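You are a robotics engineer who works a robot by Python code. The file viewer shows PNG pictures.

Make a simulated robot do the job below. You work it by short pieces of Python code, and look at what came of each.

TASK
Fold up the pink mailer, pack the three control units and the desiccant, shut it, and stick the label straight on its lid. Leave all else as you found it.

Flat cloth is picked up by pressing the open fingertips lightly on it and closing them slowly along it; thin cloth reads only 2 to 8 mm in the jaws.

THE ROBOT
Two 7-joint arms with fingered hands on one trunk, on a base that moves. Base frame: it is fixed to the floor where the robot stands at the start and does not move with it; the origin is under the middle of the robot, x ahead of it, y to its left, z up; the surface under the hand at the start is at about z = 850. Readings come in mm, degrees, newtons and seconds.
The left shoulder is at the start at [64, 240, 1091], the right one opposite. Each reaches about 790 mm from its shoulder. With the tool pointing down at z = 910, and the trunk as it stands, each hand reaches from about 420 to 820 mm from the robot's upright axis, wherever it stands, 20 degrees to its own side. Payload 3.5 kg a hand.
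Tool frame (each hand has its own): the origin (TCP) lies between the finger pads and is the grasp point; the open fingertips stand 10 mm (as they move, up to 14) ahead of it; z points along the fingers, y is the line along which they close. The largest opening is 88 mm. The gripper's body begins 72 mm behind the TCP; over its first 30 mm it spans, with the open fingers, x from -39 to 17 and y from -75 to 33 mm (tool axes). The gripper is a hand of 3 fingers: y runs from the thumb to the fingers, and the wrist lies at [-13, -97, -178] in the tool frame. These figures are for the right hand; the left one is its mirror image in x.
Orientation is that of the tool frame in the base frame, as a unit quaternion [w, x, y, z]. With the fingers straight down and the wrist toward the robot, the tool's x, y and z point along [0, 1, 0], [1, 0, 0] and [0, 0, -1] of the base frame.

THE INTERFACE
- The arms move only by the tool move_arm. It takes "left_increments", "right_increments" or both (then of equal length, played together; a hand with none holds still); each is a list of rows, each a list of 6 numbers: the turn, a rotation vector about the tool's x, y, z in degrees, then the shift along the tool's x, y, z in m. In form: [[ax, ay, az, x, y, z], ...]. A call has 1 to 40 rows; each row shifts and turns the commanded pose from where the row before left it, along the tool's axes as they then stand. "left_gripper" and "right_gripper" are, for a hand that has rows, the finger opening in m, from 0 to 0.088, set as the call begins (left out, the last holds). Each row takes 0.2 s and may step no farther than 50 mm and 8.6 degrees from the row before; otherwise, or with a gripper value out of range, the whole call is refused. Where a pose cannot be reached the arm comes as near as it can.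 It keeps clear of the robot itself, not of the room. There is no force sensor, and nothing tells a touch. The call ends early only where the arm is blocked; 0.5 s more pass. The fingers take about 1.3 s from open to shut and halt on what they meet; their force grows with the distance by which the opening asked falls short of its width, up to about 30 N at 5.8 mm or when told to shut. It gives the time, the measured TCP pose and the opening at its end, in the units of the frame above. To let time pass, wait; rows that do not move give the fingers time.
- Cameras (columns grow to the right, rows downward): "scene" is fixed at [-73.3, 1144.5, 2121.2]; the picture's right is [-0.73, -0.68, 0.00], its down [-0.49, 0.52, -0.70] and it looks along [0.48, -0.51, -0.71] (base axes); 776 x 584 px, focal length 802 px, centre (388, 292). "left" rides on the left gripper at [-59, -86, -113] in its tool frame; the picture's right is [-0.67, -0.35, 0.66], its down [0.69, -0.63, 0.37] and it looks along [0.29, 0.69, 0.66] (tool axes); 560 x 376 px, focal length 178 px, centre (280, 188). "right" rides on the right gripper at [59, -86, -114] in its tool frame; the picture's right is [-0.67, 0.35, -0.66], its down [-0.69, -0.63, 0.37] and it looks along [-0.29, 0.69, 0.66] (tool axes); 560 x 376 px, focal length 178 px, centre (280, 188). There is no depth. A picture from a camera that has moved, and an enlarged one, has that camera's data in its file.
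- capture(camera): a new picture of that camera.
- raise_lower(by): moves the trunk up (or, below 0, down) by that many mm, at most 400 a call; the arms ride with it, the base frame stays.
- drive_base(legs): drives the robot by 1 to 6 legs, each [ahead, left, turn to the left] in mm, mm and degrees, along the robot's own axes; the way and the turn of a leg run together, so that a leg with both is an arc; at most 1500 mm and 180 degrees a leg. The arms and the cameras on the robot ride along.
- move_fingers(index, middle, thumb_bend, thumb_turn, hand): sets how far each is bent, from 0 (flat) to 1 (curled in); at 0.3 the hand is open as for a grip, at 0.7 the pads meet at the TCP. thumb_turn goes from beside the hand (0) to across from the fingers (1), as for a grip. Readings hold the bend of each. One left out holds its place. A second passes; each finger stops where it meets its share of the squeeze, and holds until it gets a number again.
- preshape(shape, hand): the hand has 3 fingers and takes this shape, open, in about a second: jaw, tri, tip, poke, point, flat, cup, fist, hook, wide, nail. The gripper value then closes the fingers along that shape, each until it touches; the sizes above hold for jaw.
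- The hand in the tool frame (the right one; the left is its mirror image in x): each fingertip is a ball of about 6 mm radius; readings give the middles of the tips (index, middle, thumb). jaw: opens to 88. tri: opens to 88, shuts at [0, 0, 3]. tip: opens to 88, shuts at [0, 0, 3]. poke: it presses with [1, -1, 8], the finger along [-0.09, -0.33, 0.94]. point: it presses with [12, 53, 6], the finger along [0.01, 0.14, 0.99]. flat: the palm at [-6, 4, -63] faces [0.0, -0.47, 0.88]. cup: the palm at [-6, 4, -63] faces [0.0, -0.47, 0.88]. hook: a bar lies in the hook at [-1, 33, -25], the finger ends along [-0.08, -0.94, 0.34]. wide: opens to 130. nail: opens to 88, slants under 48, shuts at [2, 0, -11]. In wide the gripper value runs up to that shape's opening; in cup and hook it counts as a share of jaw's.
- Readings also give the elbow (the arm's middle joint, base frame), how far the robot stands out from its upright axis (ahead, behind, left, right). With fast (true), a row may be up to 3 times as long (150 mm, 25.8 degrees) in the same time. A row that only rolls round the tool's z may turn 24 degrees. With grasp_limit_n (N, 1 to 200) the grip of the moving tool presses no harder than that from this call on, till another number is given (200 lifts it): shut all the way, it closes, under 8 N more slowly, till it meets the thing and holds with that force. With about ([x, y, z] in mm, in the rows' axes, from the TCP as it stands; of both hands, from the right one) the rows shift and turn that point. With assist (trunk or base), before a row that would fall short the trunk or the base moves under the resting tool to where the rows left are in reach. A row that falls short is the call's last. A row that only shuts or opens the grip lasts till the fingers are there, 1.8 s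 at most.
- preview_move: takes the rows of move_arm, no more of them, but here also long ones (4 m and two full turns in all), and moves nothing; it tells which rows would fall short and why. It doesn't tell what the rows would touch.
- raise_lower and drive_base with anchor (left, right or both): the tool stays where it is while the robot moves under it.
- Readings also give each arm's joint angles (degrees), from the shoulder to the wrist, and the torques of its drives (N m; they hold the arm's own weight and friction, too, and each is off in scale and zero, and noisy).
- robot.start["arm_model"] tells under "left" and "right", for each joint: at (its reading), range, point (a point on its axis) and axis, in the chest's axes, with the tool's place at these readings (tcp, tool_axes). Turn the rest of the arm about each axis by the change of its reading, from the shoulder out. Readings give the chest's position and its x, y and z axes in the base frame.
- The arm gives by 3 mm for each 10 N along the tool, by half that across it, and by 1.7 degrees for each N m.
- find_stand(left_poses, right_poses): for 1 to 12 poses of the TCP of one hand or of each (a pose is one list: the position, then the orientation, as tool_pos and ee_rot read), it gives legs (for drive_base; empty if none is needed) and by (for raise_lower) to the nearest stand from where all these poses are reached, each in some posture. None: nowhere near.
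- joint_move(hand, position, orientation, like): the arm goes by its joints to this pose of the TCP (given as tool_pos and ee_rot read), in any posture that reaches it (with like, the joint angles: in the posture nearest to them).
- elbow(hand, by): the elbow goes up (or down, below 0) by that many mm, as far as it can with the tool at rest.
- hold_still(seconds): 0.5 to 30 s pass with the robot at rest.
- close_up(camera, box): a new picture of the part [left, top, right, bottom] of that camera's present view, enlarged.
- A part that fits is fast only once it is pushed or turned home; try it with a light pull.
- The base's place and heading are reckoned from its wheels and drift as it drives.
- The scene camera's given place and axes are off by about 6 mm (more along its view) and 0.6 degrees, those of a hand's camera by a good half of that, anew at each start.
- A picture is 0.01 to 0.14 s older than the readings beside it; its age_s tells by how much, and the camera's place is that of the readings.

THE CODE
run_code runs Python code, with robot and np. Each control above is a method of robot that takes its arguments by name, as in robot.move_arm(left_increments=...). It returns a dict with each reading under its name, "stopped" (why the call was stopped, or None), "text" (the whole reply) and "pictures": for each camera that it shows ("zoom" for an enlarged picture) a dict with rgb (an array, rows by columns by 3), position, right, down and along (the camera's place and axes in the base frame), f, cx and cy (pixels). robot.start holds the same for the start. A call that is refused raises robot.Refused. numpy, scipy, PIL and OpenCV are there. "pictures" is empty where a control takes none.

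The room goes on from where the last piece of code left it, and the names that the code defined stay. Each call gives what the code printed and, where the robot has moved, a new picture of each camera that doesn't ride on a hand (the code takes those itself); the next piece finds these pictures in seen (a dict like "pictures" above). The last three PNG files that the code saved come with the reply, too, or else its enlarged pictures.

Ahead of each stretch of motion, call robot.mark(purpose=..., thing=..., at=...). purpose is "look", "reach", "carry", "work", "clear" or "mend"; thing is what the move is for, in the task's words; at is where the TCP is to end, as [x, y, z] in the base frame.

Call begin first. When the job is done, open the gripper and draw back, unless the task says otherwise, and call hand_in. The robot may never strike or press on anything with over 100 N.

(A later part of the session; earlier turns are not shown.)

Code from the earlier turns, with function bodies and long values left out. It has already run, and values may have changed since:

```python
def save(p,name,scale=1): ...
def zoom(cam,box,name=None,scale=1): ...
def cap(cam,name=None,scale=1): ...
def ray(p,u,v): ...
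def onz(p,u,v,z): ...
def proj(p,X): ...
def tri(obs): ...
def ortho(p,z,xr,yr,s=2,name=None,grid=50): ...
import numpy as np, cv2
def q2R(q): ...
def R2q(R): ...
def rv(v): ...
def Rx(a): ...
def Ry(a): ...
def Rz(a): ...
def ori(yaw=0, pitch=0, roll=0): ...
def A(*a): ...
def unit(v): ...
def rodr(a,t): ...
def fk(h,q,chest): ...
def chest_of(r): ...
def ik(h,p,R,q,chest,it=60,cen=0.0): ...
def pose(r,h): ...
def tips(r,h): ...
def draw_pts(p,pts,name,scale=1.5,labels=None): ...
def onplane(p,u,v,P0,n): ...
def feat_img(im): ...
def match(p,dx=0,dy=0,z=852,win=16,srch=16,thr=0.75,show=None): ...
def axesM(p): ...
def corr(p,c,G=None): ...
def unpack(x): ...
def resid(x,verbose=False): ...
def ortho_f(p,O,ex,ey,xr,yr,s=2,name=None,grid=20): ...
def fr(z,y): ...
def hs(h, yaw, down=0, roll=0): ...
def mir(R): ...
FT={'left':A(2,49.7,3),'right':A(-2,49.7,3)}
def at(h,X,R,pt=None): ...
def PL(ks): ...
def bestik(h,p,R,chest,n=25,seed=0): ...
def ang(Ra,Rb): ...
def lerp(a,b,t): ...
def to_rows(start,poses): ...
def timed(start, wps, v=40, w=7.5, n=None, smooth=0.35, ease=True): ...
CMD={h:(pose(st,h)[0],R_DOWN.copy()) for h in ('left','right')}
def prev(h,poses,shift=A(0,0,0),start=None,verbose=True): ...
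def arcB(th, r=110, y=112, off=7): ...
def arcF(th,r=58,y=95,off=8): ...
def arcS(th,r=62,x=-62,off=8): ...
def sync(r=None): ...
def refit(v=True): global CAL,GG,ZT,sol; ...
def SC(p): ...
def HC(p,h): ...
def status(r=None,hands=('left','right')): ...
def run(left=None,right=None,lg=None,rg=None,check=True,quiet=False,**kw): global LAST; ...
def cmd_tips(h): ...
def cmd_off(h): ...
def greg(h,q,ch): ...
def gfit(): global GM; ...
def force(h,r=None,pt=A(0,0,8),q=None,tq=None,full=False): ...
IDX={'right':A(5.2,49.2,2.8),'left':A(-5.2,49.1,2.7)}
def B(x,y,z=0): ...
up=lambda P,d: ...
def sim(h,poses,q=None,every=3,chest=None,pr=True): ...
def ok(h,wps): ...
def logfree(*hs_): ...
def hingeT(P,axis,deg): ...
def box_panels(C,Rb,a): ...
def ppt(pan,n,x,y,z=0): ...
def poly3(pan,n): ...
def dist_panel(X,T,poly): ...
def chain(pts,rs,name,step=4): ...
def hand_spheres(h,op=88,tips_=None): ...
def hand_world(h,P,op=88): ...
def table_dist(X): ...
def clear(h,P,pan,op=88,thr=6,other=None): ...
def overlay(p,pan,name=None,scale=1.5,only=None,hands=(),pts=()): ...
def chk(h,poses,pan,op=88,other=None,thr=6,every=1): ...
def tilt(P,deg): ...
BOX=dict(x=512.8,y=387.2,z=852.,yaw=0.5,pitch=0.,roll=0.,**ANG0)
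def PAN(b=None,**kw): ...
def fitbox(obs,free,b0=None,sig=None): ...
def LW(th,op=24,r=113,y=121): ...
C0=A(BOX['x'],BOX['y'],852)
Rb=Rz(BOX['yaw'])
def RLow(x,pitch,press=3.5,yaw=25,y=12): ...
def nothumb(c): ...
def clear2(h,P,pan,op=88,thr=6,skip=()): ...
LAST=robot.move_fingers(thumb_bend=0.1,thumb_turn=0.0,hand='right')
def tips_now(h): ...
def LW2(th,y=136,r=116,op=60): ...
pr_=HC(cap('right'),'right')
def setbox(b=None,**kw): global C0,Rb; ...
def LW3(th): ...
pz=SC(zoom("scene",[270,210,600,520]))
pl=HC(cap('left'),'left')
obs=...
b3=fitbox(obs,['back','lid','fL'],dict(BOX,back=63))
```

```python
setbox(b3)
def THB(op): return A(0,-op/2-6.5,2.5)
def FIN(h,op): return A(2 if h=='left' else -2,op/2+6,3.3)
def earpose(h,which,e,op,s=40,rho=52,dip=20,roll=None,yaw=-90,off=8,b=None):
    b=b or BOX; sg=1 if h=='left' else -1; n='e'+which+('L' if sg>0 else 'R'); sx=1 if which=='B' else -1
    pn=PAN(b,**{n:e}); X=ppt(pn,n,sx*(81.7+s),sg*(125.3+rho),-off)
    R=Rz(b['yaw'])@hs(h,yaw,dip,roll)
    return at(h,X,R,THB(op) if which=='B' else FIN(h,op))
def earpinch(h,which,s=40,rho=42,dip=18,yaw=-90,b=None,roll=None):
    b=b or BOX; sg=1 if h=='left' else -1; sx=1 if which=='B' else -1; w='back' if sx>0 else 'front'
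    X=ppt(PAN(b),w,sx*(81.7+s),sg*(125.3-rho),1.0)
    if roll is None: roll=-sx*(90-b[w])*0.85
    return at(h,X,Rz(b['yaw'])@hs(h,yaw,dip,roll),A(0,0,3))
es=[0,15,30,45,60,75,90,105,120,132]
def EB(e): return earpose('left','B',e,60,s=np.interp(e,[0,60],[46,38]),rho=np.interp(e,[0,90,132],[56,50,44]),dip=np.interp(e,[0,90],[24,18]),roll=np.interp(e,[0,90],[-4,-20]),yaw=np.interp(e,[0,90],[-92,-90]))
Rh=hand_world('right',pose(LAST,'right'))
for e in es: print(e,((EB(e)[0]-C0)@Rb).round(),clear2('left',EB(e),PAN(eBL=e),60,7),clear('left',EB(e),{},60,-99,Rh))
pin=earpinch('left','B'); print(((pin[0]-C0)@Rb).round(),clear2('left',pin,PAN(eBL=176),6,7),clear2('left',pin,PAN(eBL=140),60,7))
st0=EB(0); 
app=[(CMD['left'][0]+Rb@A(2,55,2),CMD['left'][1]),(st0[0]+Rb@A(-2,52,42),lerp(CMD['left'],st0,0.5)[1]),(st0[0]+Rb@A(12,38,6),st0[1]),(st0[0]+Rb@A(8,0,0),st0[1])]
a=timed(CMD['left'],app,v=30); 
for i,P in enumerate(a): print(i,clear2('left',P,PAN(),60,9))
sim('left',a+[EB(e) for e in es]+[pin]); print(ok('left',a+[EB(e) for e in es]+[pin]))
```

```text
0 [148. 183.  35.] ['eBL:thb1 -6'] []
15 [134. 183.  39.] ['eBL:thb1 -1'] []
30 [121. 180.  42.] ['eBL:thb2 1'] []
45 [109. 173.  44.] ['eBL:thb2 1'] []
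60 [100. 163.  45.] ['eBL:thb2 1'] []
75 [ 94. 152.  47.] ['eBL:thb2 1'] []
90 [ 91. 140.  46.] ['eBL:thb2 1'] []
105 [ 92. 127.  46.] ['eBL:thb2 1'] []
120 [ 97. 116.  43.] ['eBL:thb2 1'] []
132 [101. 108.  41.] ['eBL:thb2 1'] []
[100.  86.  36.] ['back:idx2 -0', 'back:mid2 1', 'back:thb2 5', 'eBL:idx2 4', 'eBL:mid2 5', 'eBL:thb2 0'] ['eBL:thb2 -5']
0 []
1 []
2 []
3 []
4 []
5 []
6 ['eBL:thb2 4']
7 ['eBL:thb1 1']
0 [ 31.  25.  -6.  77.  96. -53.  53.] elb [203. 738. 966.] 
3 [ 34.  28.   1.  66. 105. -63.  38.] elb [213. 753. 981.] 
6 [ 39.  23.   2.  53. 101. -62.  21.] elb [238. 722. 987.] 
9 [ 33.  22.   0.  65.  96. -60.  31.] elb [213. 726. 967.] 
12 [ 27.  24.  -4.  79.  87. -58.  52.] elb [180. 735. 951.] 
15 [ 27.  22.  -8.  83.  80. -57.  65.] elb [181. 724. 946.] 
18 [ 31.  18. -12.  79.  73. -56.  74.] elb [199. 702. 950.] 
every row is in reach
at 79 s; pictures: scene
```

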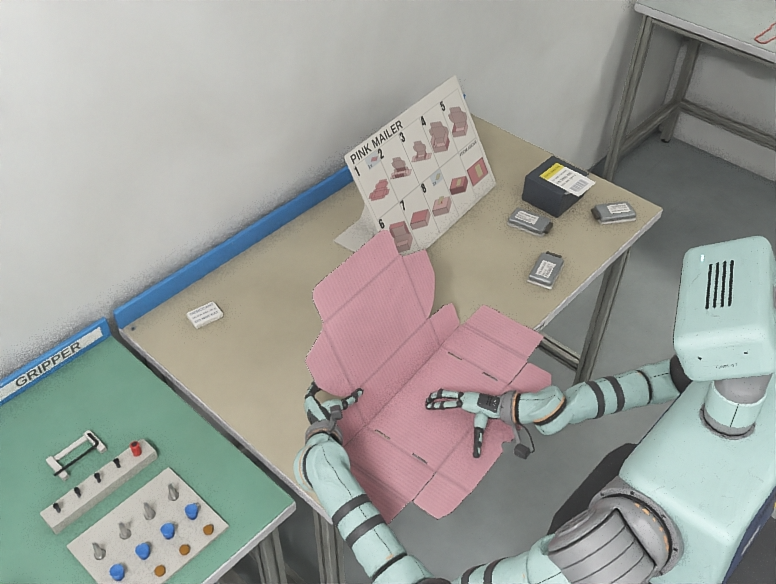

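```python
app=[(CMD['left'][0]+Rb@A(2,58,2),CMD['left'][1]),(st0[0]+Rb@A(2,58,42),lerp(CMD['left'],st0,0.5)[1]),(st0[0]+Rb@A(20,42,8),st0[1]),(st0[0]+Rb@A(14,0,0),st0[1])]
a=timed(CMD['left'],app,v=30,ease=True)
for i,P in enumerate(a): print(i,clear2('left',P,PAN(),60,7))
robot.mark(purpose="reach",thing="pink mailer",at=st0[0].tolist())
run(a,quiet=True)
robot.mark(purpose="work",thing="pink mailer",at=pin[0].tolist())
run([EB(e) for e in es])
def look(b=None,box=[290,250,590,500],hands=('left',),**kw):
    global pz,pl,pr_
    pn=PAN(b,**kw); pz=SC(zoom("scene",box)); overlay(pz,pn,"o0.png")
    if 'left' in hands: pl=HC(cap('left'),'left'); overlay(pl,pn,"l.png",2.2)
    if 'right' in hands: pr_=HC(cap('right'),'right'); overlay(pr_,pn,"r.png",2.2)
look(eBL=132)
```

```text
0 []
1 []
2 []
3 []
4 []
5 []
6 []
7 ['eBL:thb1 7']
t 83.4 rows 10
left pos [584.8 503.2 891.5] err [-0.7 -1.3 -1.1] rot [-0.1 -0.2  0.2] open 60.7 q [ 29.  22. -12.  80.  78. -52.  66.] elb [192. 723. 950.]
right pos [465.8 383.7 828.3] err [-1.8  1.1  2.6] rot [ 0.1 -0.6 -0.1] open 129.0 q [ 23.  26. -54. 104. -16. -48.  76.] elb [157.  48. 935.]
at 84 s; pictures: scene, o0.png, l.png
```

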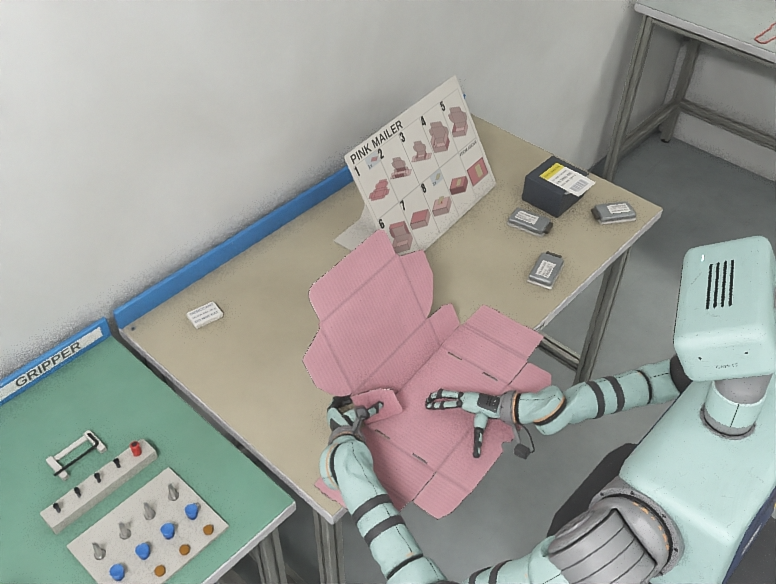

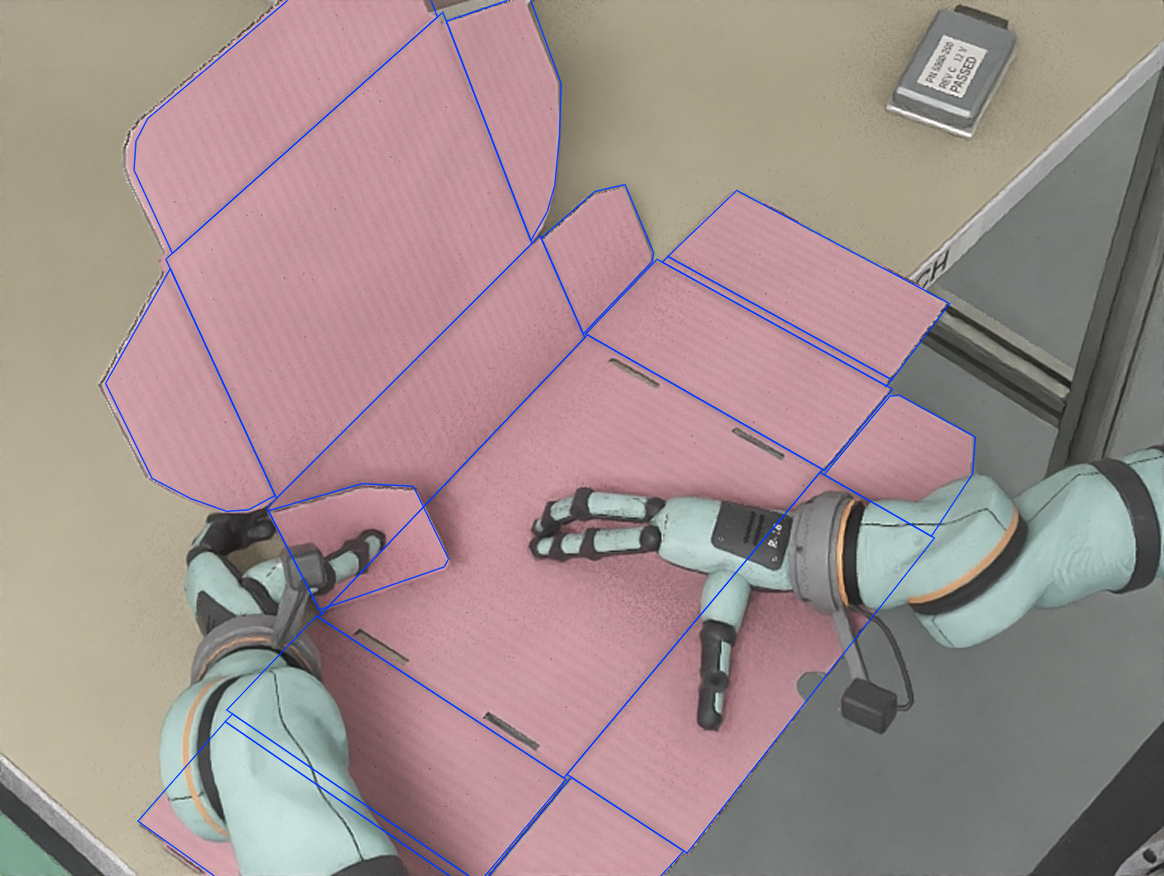

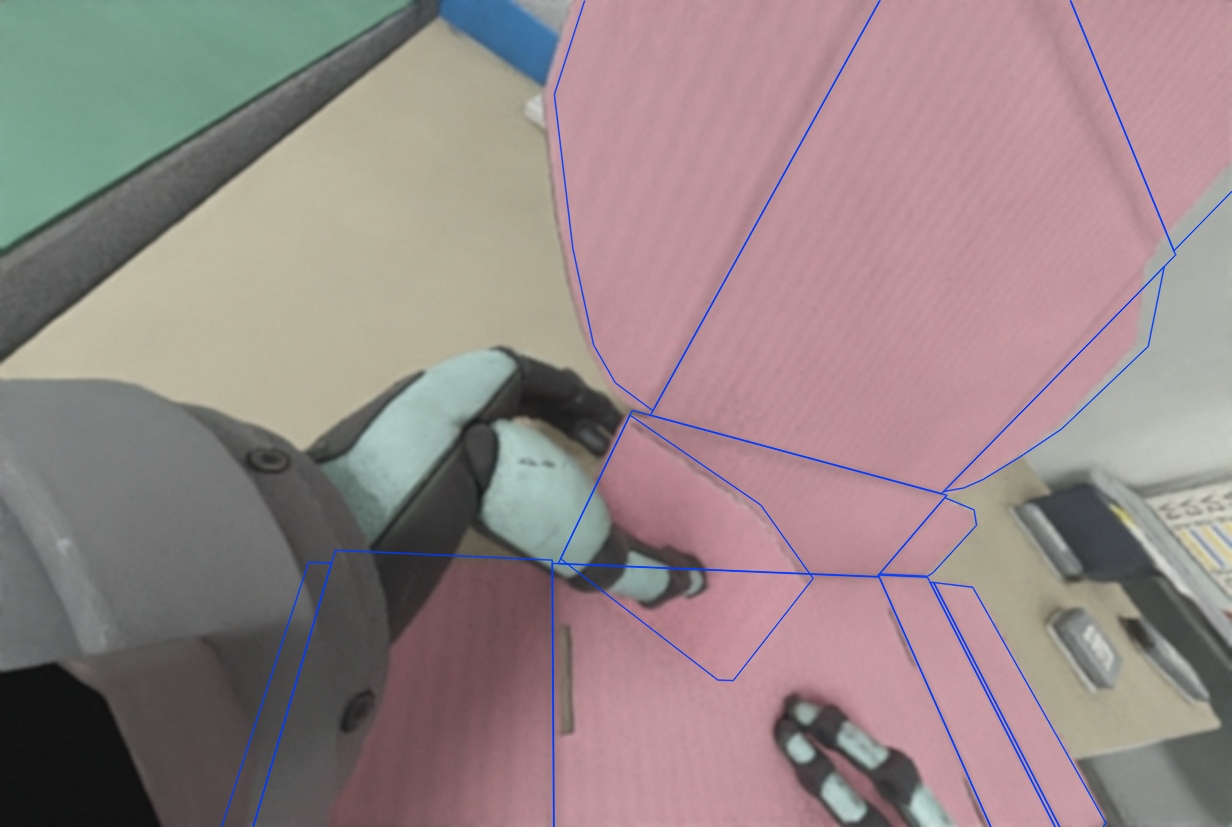

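```python
run(timed(CMD['left'],[pin],n=4)+[pin]*3,lg=5)
print(LAST['left_fingertips'],force('left'))
look(eBL=175)
LAST=robot.hold_still(seconds=6)
```

```text
t 85.5 rows 7
left pos [587.5 482.2 887.6] err [ 0.7 -0.5 -0.7] rot [-0.2 -0.4  0.3] open 12.2 q [ 30.  20. -14.  80.  72. -53.  74.] elb [198. 707. 951.]
right pos [465.9 383.6 828.3] err [-1.7  1.   2.6] rot [ 0.1 -0.6 -0.1] open 129.0 q [ 23.  26. -54. 104. -16. -48.  76.] elb [156.  50. 939.]
[[-3.9, 2.2, 1.3], [9.5, 4.4, 1.7], [-1.3, -17.2, 1.7]] [1.  0.5 0.8]
at 92 s; pictures: scene, o0.png, l.png
```

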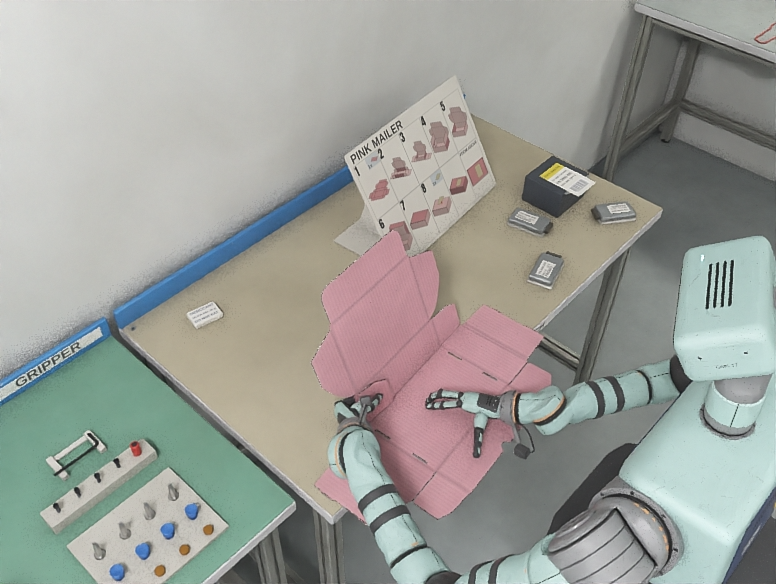

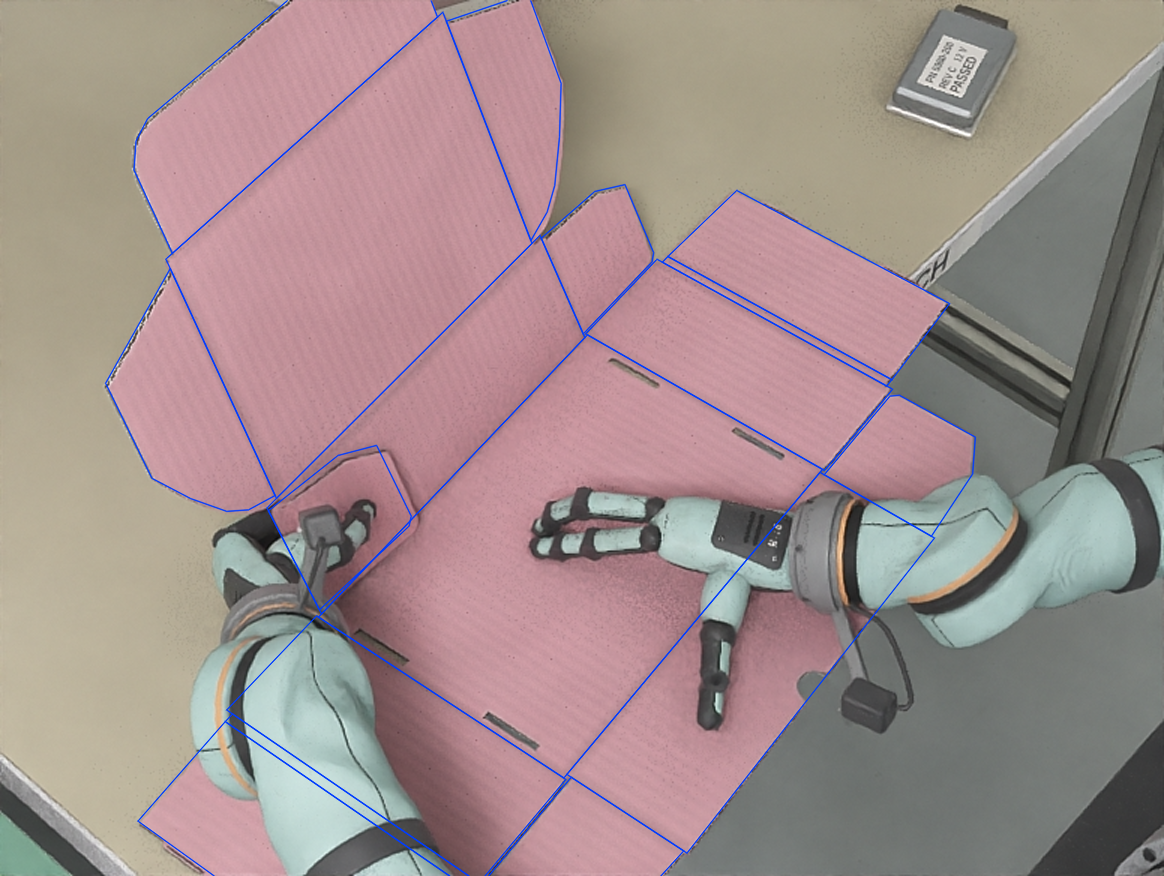

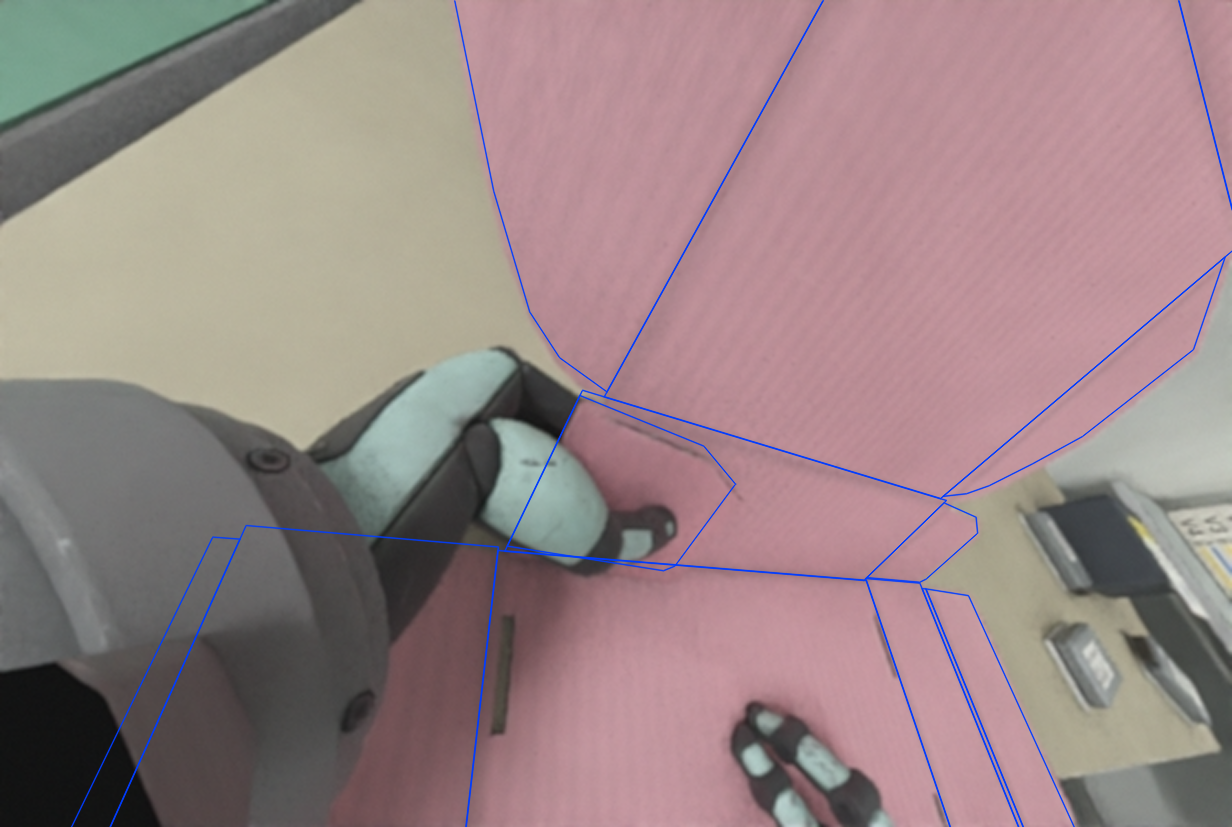

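```python
print(LAST['left_opening'],LAST['left_fingertips'])
P=CMD['left']; out=(P[0]+Rb@A(-18,112,30),Rb@hs('left',-88,18,-10))
robot.mark(purpose="clear",thing="pink mailer",at=out[0].tolist())
run([P]+timed(P,[(P[0]+Rb@A(-6,35,10),P[1]),out],v=20),lg=80)
look(eBL=78)
```

```text
3.3 [[-4.5, -1.2, 2.0], [8.8, 1.3, 3.2], [-1.0, -19.5, 3.5]]
t 95.6 rows 8
left pos [556.3 590.5 916.3] err [-0.6 -1.6 -2. ] rot [-0.5 -0.5  0. ] open 81.9 q [ 20.  30.  -4.  87.  94. -52.  48.] elb [147. 770. 952.]
right pos [465.8 383.7 828.2] err [-1.8  1.1  2.5] rot [ 0.1 -0.6 -0.1] open 128.7 q [ 23.  26. -54. 104. -16. -48.  76.] elb [159.  49. 938.]
at 96 s; pictures: scene, o0.png, l.png
```

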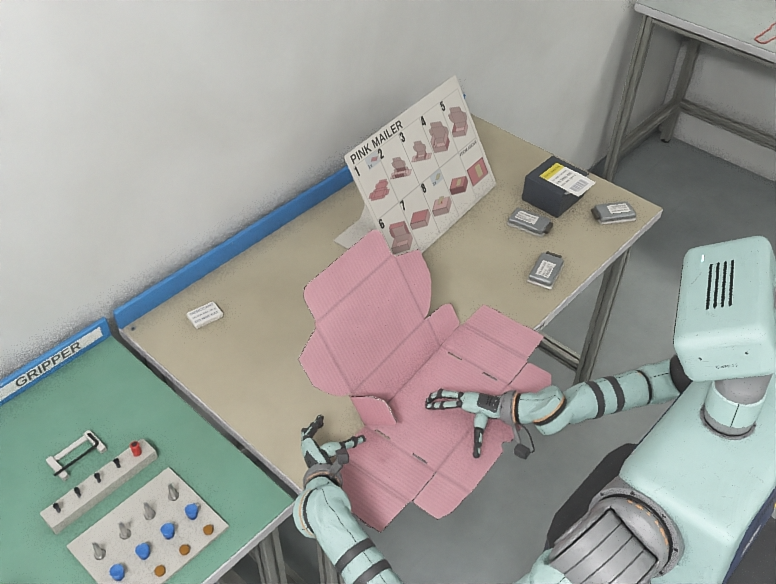

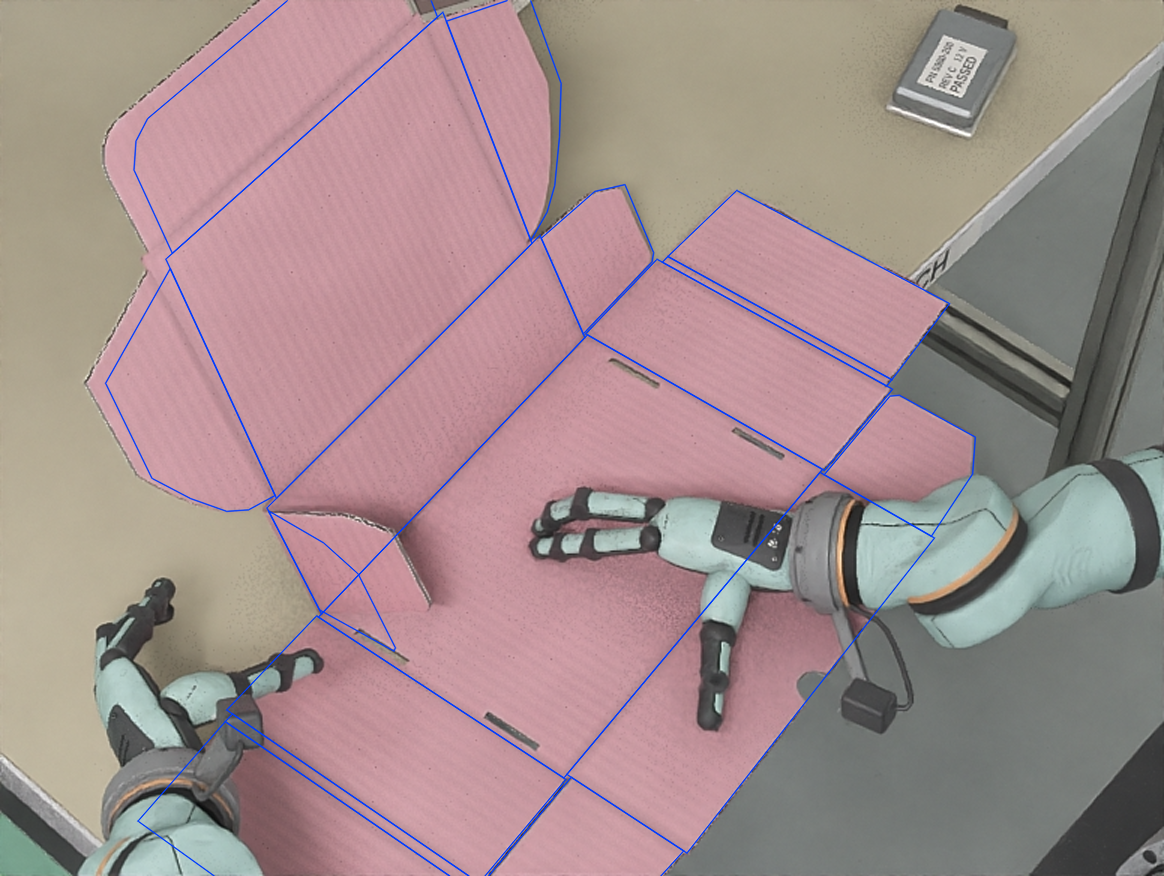

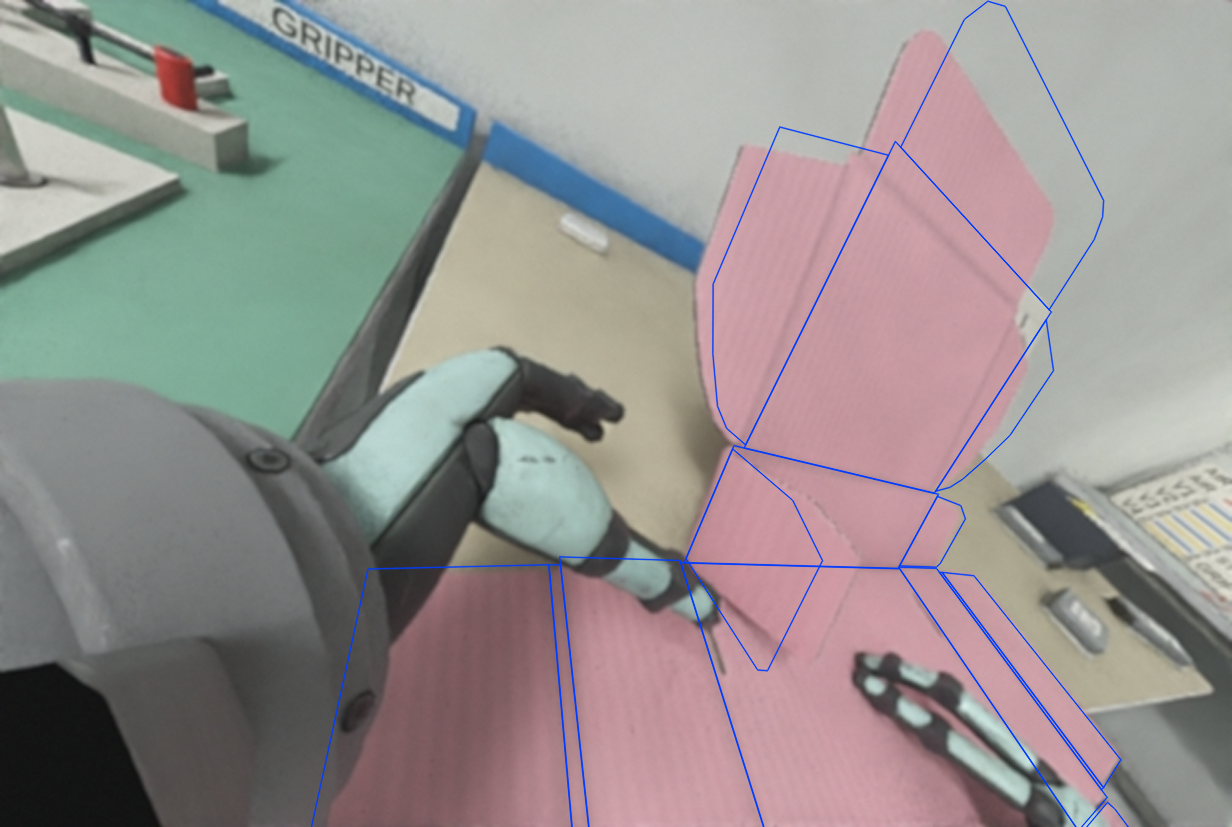

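```python
obs=[(pz,1.5,[('lid',316,117.3,143,257),('fL',287,183,88,383),('eBL',139,202.5,394,532),('eBL',88.5,202.5,431,602),('eBR',139,-202.5,622,186)]),(pl,2.2,[('eBL',139,202.5,862,561)])]
b3=fitbox(obs,['back','lid','eBL'],dict(BOX,eBL=105))
look(b3)
```

```text
{'back': 59.8, 'lid': -1.2, 'eBL': 102.0} res [ 0.5 -0.3 -0.4 -1.8 -0.1 -0.1  0.2  1.9  1.1 -0.9  3.  -1.4]
at 96 s; pictures: o0.png, l.png
```

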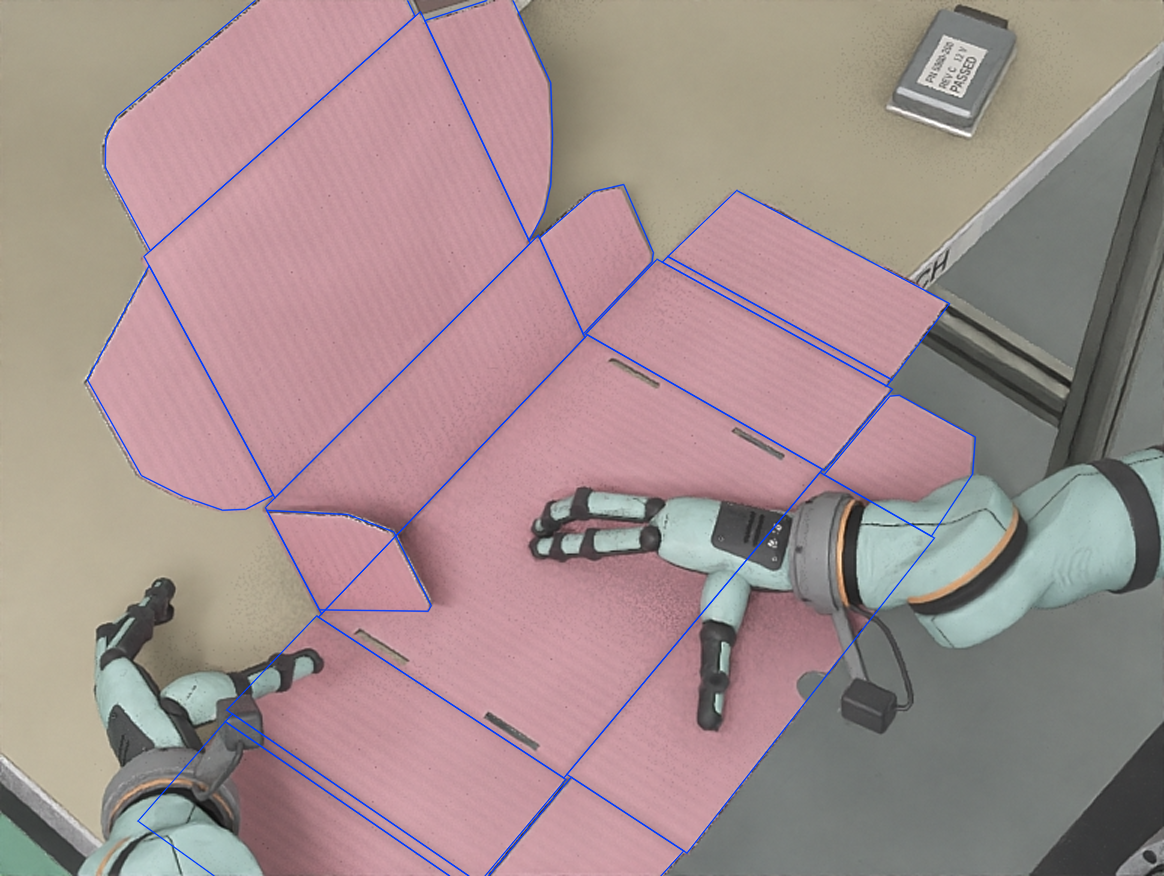

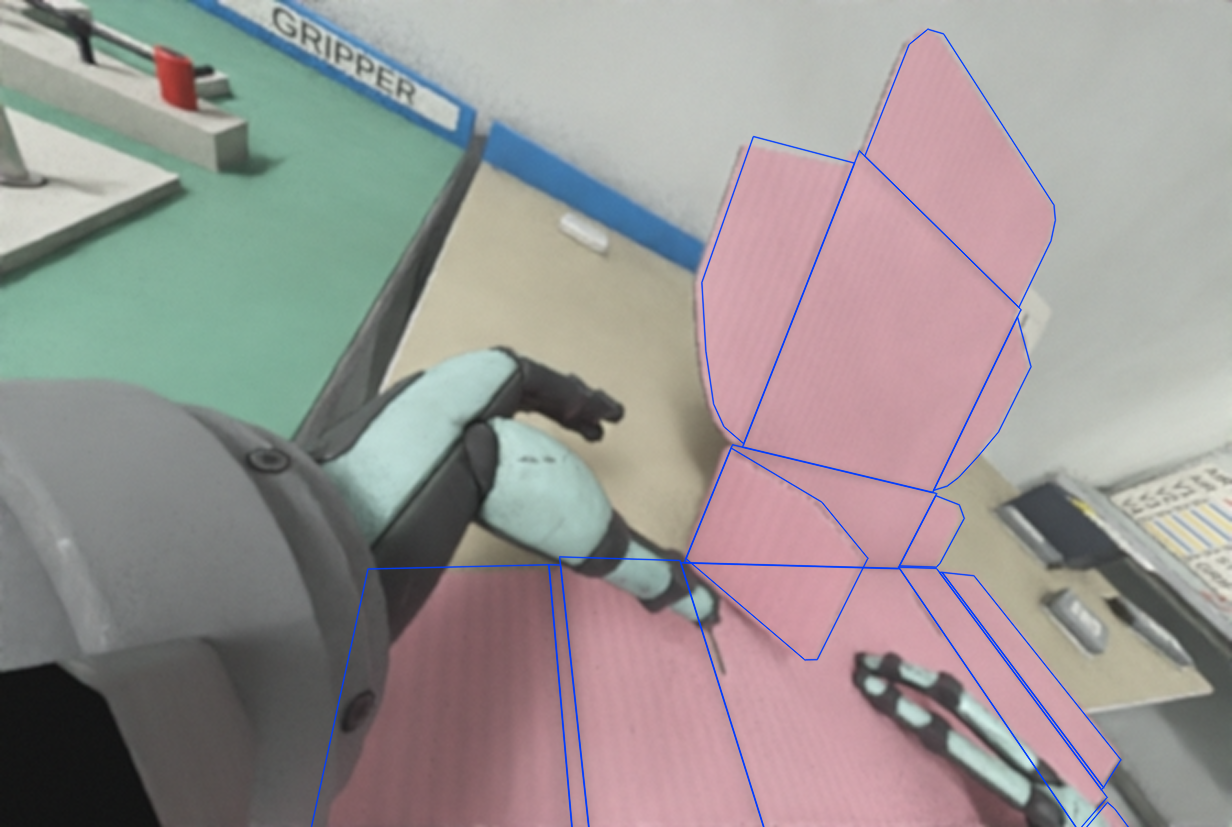

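```python
setbox(b3)
def HOLD(h,x,y,press=3.5,yaw=85,pitch=1.2):
    sg=1 if h=='right' else -1
    return at(h,B(x,y,7-press),Rb@ori(sg*yaw,pitch))
def FW(th,r=58,y=70):
    R=Rb@hs('left',np.interp(th,[0,90,136],[-82,-76,-76]),np.interp(th,[0,45,90,136],[-10,0,10,22]),np.interp(th,[0,90],[0,0]))
    t=np.radians(th); nrm=Rb@A(-np.sin(t),0,-np.cos(t)); c=B(-81.7-r*np.cos(t),y,r*np.sin(t))
    T=np.array([IDX['left'],[9.3,50.4,3.3]])@R.T; d=(T-R@FT['left'])@nrm
    return at('left',c+nrm*(8-d.min()),R)
RHD=HOLD('right',3,20)
wr=[up(CMD['right'],14)+(12,),(RHD[0]+Rb@A(-15,-5,45),lerp(CMD['right'],RHD,0.6)[1]),up(RHD,18),up(RHD,7)+(10,),RHD+(5,)]
b=timed(CMD['right'],wr)
f0=FW(0)
wl=[(f0[0]+Rb@A(-35,60,75),Rb@hs('left',-85,8,0)),(f0[0]+Rb@A(-42,25,-8),f0[1]),(f0[0]+Rb@A(-3,0,-9),f0[1],25)]
a=timed(CMD['left'],wl,v=42); print(len(a),len(b))
for i,P in enumerate(a): print(i,clear2('left',P,PAN(),88,9),clear('left',P,{},88,-99,hand_world('right',b[min(i,len(b)-1)])))
for i,P in enumerate(b): print('R',i,clear2('right',P,PAN(),88,9))
thF=[0,8,18,30,42,54,66,78,90,102,113,123,131,136]
for t in thF[::2]+[136]: print(t,clear2('left',FW(t),PAN(front=t),88,6),clear('left',FW(t),{},88,-99,hand_world('right',RHD)),clear2('right',RHD,{k:v for k,v in PAN(front=t).items() if k!='floor'},88,12))
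sim('left',a+[FW(t) for t in thF]); print(ok('left',a+[FW(t) for t in thF])); sim('right',b); print(ok('right',b))
```

```text
13 15
0 [] []
1 [] []
2 [] []
3 [] []
4 [] []
5 [] []
6 [] []
7 [] []
8 [] []
9 [] []
10 [] []
11 [] []
12 [] []
R 0 ['floor:idx2 -1', 'floor:mid2 -1', 'floor:thb0 -11', 'front:flange0 8', 'front:thb0 -10', 'TABLE:idx2 0']
R 1 ['floor:idx2 9', 'floor:thb1 -10', 'front:thb0 -5']
R 2 ['floor:thb1 -9', 'front:thb1 2']
R 3 ['floor:thb2 -8']
R 4 ['floor:thb2 -6']
R 5 ['floor:thb2 7']
R 6 []
R 7 []
R 8 []
R 9 []
R 10 []
R 11 []
R 12 ['floor:idx2 6', 'floor:mid2 6', 'floor:thb2 6', 'TABLE:mid2 7']
R 13 ['floor:idx2 0', 'floor:mid2 -0', 'floor:thb2 -0', 'TABLE:mid2 1']
R 14 ['floor:idx2 -2', 'floor:mid2 -3', 'floor:thb2 -2', 'TABLE:mid2 -1']
0 ['front:idx2 0'] [] ['TABLE:mid2 -1']
18 ['front:idx2 0'] [] ['TABLE:mid2 -1']
42 ['front:idx2 0'] [] ['TABLE:mid2 -1']
66 ['front:idx2 0', 'front:mid1 5'] [] ['TABLE:mid2 -1']
90 ['front:idx2 1', 'front:mid2 1'] [] ['TABLE:mid2 -1']
113 ['front:mid2 1'] [] ['TABLE:mid2 -1']
131 ['front:mid2 1'] [] ['front:thb0 11', 'TABLE:mid2 -1']
136 ['front:mid2 1'] [] ['front:idx0 10', 'front:thb0 7', 'TABLE:mid2 -1']
0 [ 17.  30.  -5.  91.  92. -52.  50.] elb [132. 770. 946.] 
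3 [ -4.  26.  -6. 115.  85. -44.  48.] elb [ 15. 757. 923.] 
6 [-26.  22. -13. 128.  88. -33.  27.] elb [-103.  729.  944.] 
9 [-34.   2. -12. 108. 130. -51. -17.] elb [-137.  621.  944.] 
12 [-25.  -6. -10.  95. 132. -55. -21.] elb [-91. 588. 922.] 
15 [-28.  -1. -16. 106. 124. -43. -18.] elb [-108.  607.  928.] 
18 [-23.  14. -28. 119.  95. -13.   1.] elb [-91. 686. 925.] 
21 [-22.   1. -20. 124.  55. -31.  40.] elb [-82. 623. 916.] 
24 [-15.   0. -18. 125.  40. -43.  55.] elb [-46. 620. 904.] 
26 [-12.   2. -19. 124.  36. -45.  61.] elb [-30. 629. 901.] 
every row is in reach
0 [ 24.  26. -54. 104. -14. -48.  75.] elb [162.  48. 937.] 
3 [ 39.  40. -60. 109.  12. -44.  62.] elb [ 225.    0. 1004.] 
6 [ 66.  52. -81. 106.  45. -26.  40.] elb [ 294.  -18. 1131.] 
9 [ 106.   36. -134.   91.   44.   18.   43.] elb [ 350.  104. 1277.] 
12 [ 101.   31. -129.   77.   -1.   32.   72.] elb [ 357.  123. 1244.] 
14 [  97.   32. -124.   76.  -12.   32.   80.] elb [ 357.  111. 1227.] 
every row is in reach
at 96 s; pictures: scene
```

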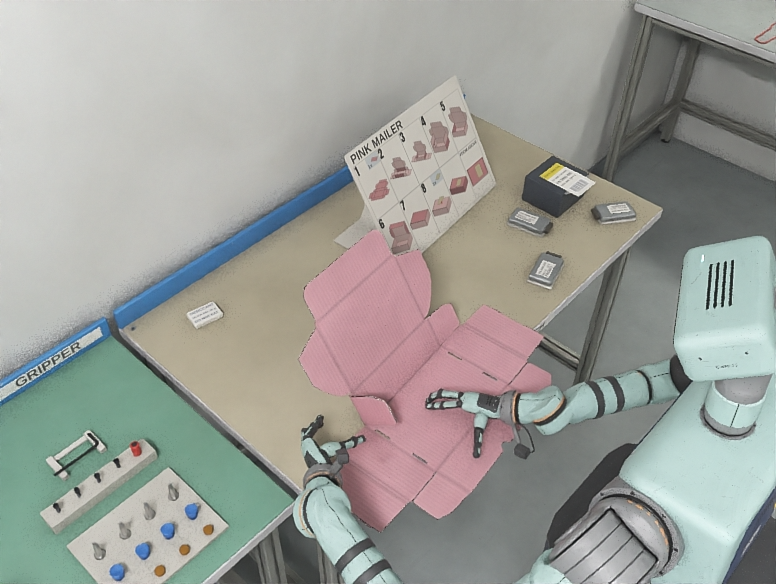

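```python
mid=HOLD('right',8,15,press=-35,yaw=27,pitch=0)
b1_=timed(CMD['right'],[up(CMD['right'],12)+(12,),mid],ease=False)
b2_=timed(mid,[HOLD('right',5,18,press=-25,yaw=70,pitch=0),up(RHD,16),up(RHD,7)+(10,),RHD+(5,)],ease=False)
o=sim('right',b1_+b2_,every=2); print(ok('right',b1_+b2_),len(b1_),len(b2_))
a=timed(CMD['left'],wl,n=len(b1_)+len(b2_))
if o[-1][0][5]<-30:
    robot.mark(purpose="reach",thing="pink mailer",at=f0[0].tolist())
    run(a[:len(b1_)],b1_,lg=88,quiet=True)
    run(a[len(b1_):],b2_,rg=88)
    print(tips(LAST,'right'),LAST['right_fingertips'],force('right'))
    look(box=[290,250,590,560],hands=('left','right'))
```

```text
0 [ 25.  27. -54. 105. -10. -50.  74.] elb [167.  46. 940.] 
2 [ 34.  30. -54. 110.  19. -66.  66.] elb [209.  40. 968.] 
4 [ 43.  30. -51. 110.  46. -83.  64.] elb [252.  48. 999.] 
6 [ 49.  32. -51. 106.  62. -84.  54.] elb [ 274.   47. 1024.] 
8 [ 51.  35. -51. 101.  71. -74.  32.] elb [ 279.   36. 1038.] 
10 [ 53.  36. -51.  95.  85. -70.  10.] elb [ 286.   34. 1049.] 
12 [ 55.  34. -50.  86.  98. -73. -12.] elb [ 293.   45. 1053.] 
14 [ 55.  30. -49.  77. 106. -78. -27.] elb [ 297.   63. 1048.] 
16 [ 54.  29. -48.  76. 105. -78. -29.] elb [ 294.   67. 1041.] 
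every row is in reach 6 11
t 100.9 rows 11
left pos [299.4 429.8 826.7] err [ 1.6 -1.9 -2.7] rot [-0.3 -0.2  0.1] open 81.9 q [-24.  -0. -16.  94. 140. -49. -29.] elb [-89. 614. 921.]
right pos [497.  356.5 860. ] err [ 1.  -0.2  2.5] rot [ 0.5 -0.   0. ] open 87.4 q [ 55.  30. -50.  77. 106. -76. -29.] elb [ 298.   64. 1048.]
[[491.7 406.5 859.9]
 [504.9 406.6 859.2]
 [497.6 305.  857.7]] [[4.3, 50.1, 1.6], [-8.9, 49.9, 2.3], [0.4, -51.5, 0.8]] [ 0.2 -0.4  6.8]
at 102 s; pictures: scene, o0.png, l.png, r.png
```

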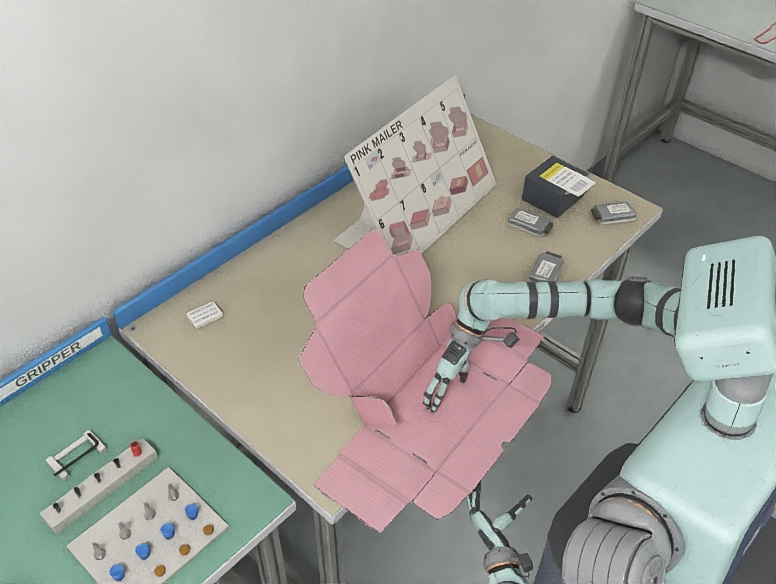

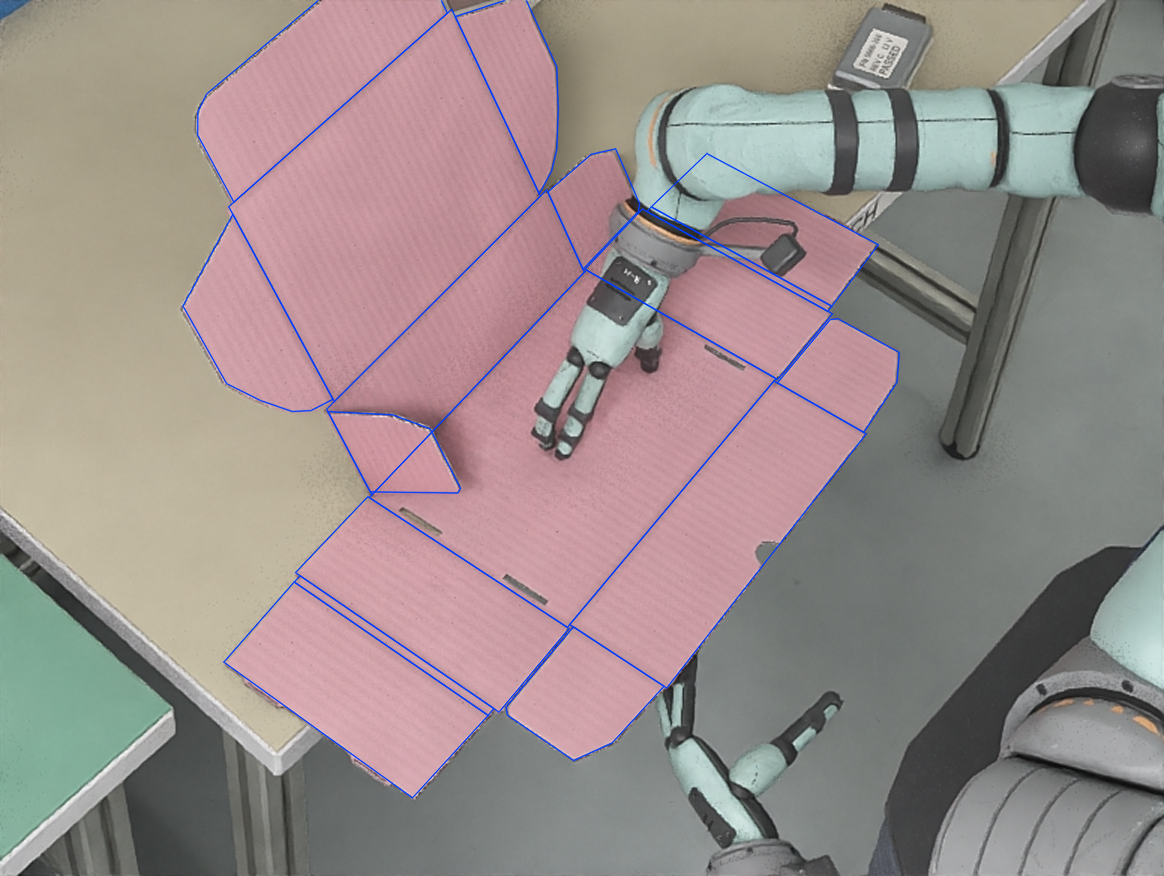

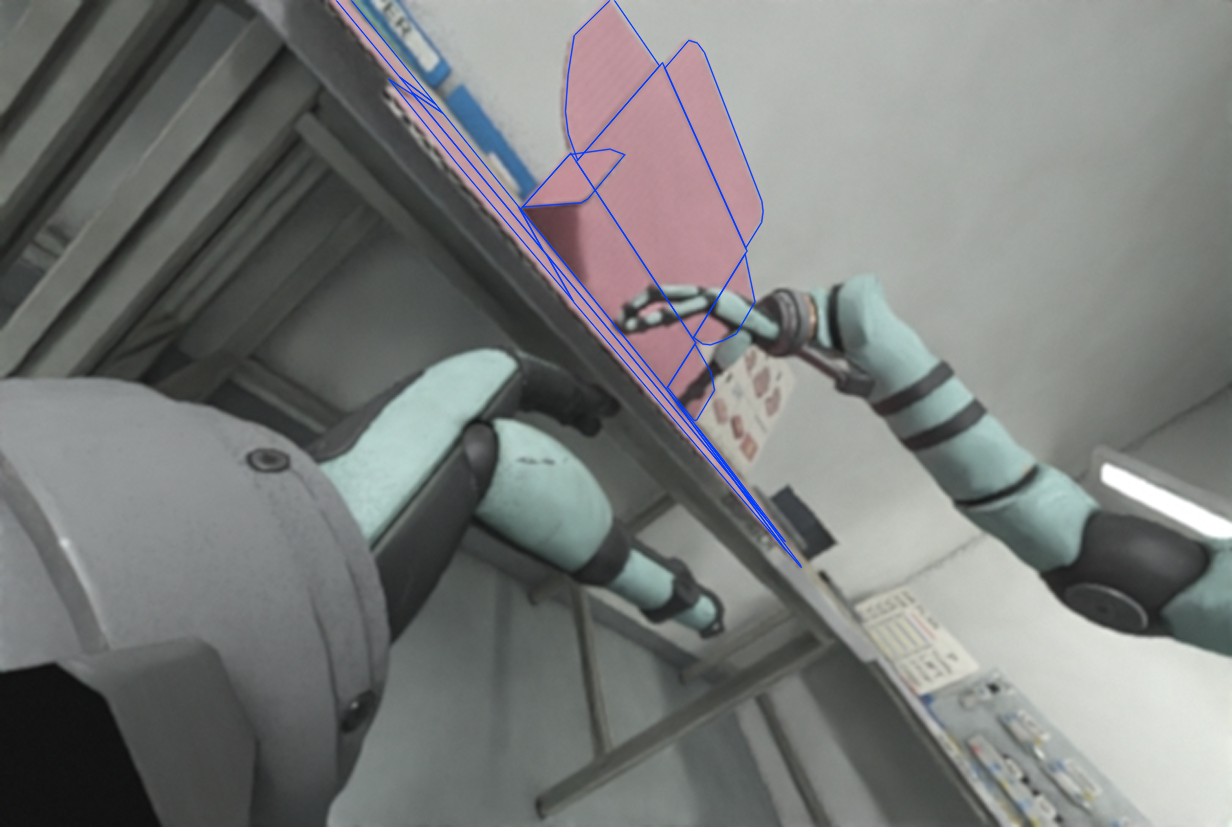

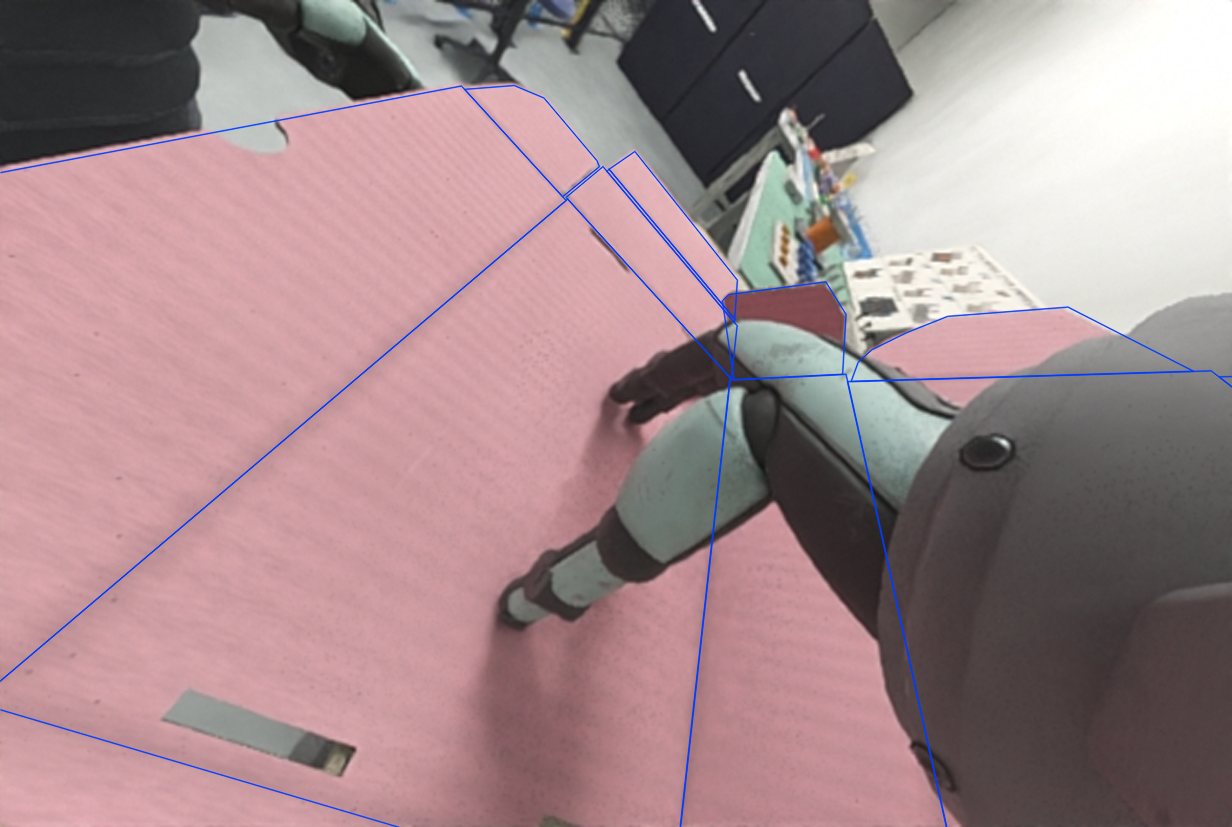

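```python
RHD=HOLD('right',3,20,press=5)
robot.mark(purpose="work",thing="pink mailer",at=FW(136)[0].tolist())
run([FW(t) for t in [0,7,16,27,39,51,63,75,87,99,110,120,128,133,136]],[RHD])
print(force('right'),force('left',pt=FT['left']),LAST['left_fingertips'])
look(box=[290,250,590,560],hands=('left','right'),front=136)
```

```text
t 105.8 rows 15
left pos [391.2 434.5 904.3] err [-1.4 -0.9 -0.3] rot [-0.2 -0.6  0.1] open 79.7 q [ 18.  45. -57. 126. 138.  48. -49.] elb [123. 821. 978.]
right pos [497.1 358.2 860.9] err [1.1 1.5 4.9] rot [ 0.2 -0.   0.2] open 79.8 q [ 55.  30. -50.  77. 106. -76. -29.] elb [ 297.   60. 1049.]
[ 2.4  1.1 10.3] [-3.5 -1.1  3.6] [[-3.4, 52.0, 0.5], [8.5, 47.6, 4.7], [-1.3, -50.1, 1.1]]
at 107 s; pictures: scene, o0.png, l.png, r.png
```

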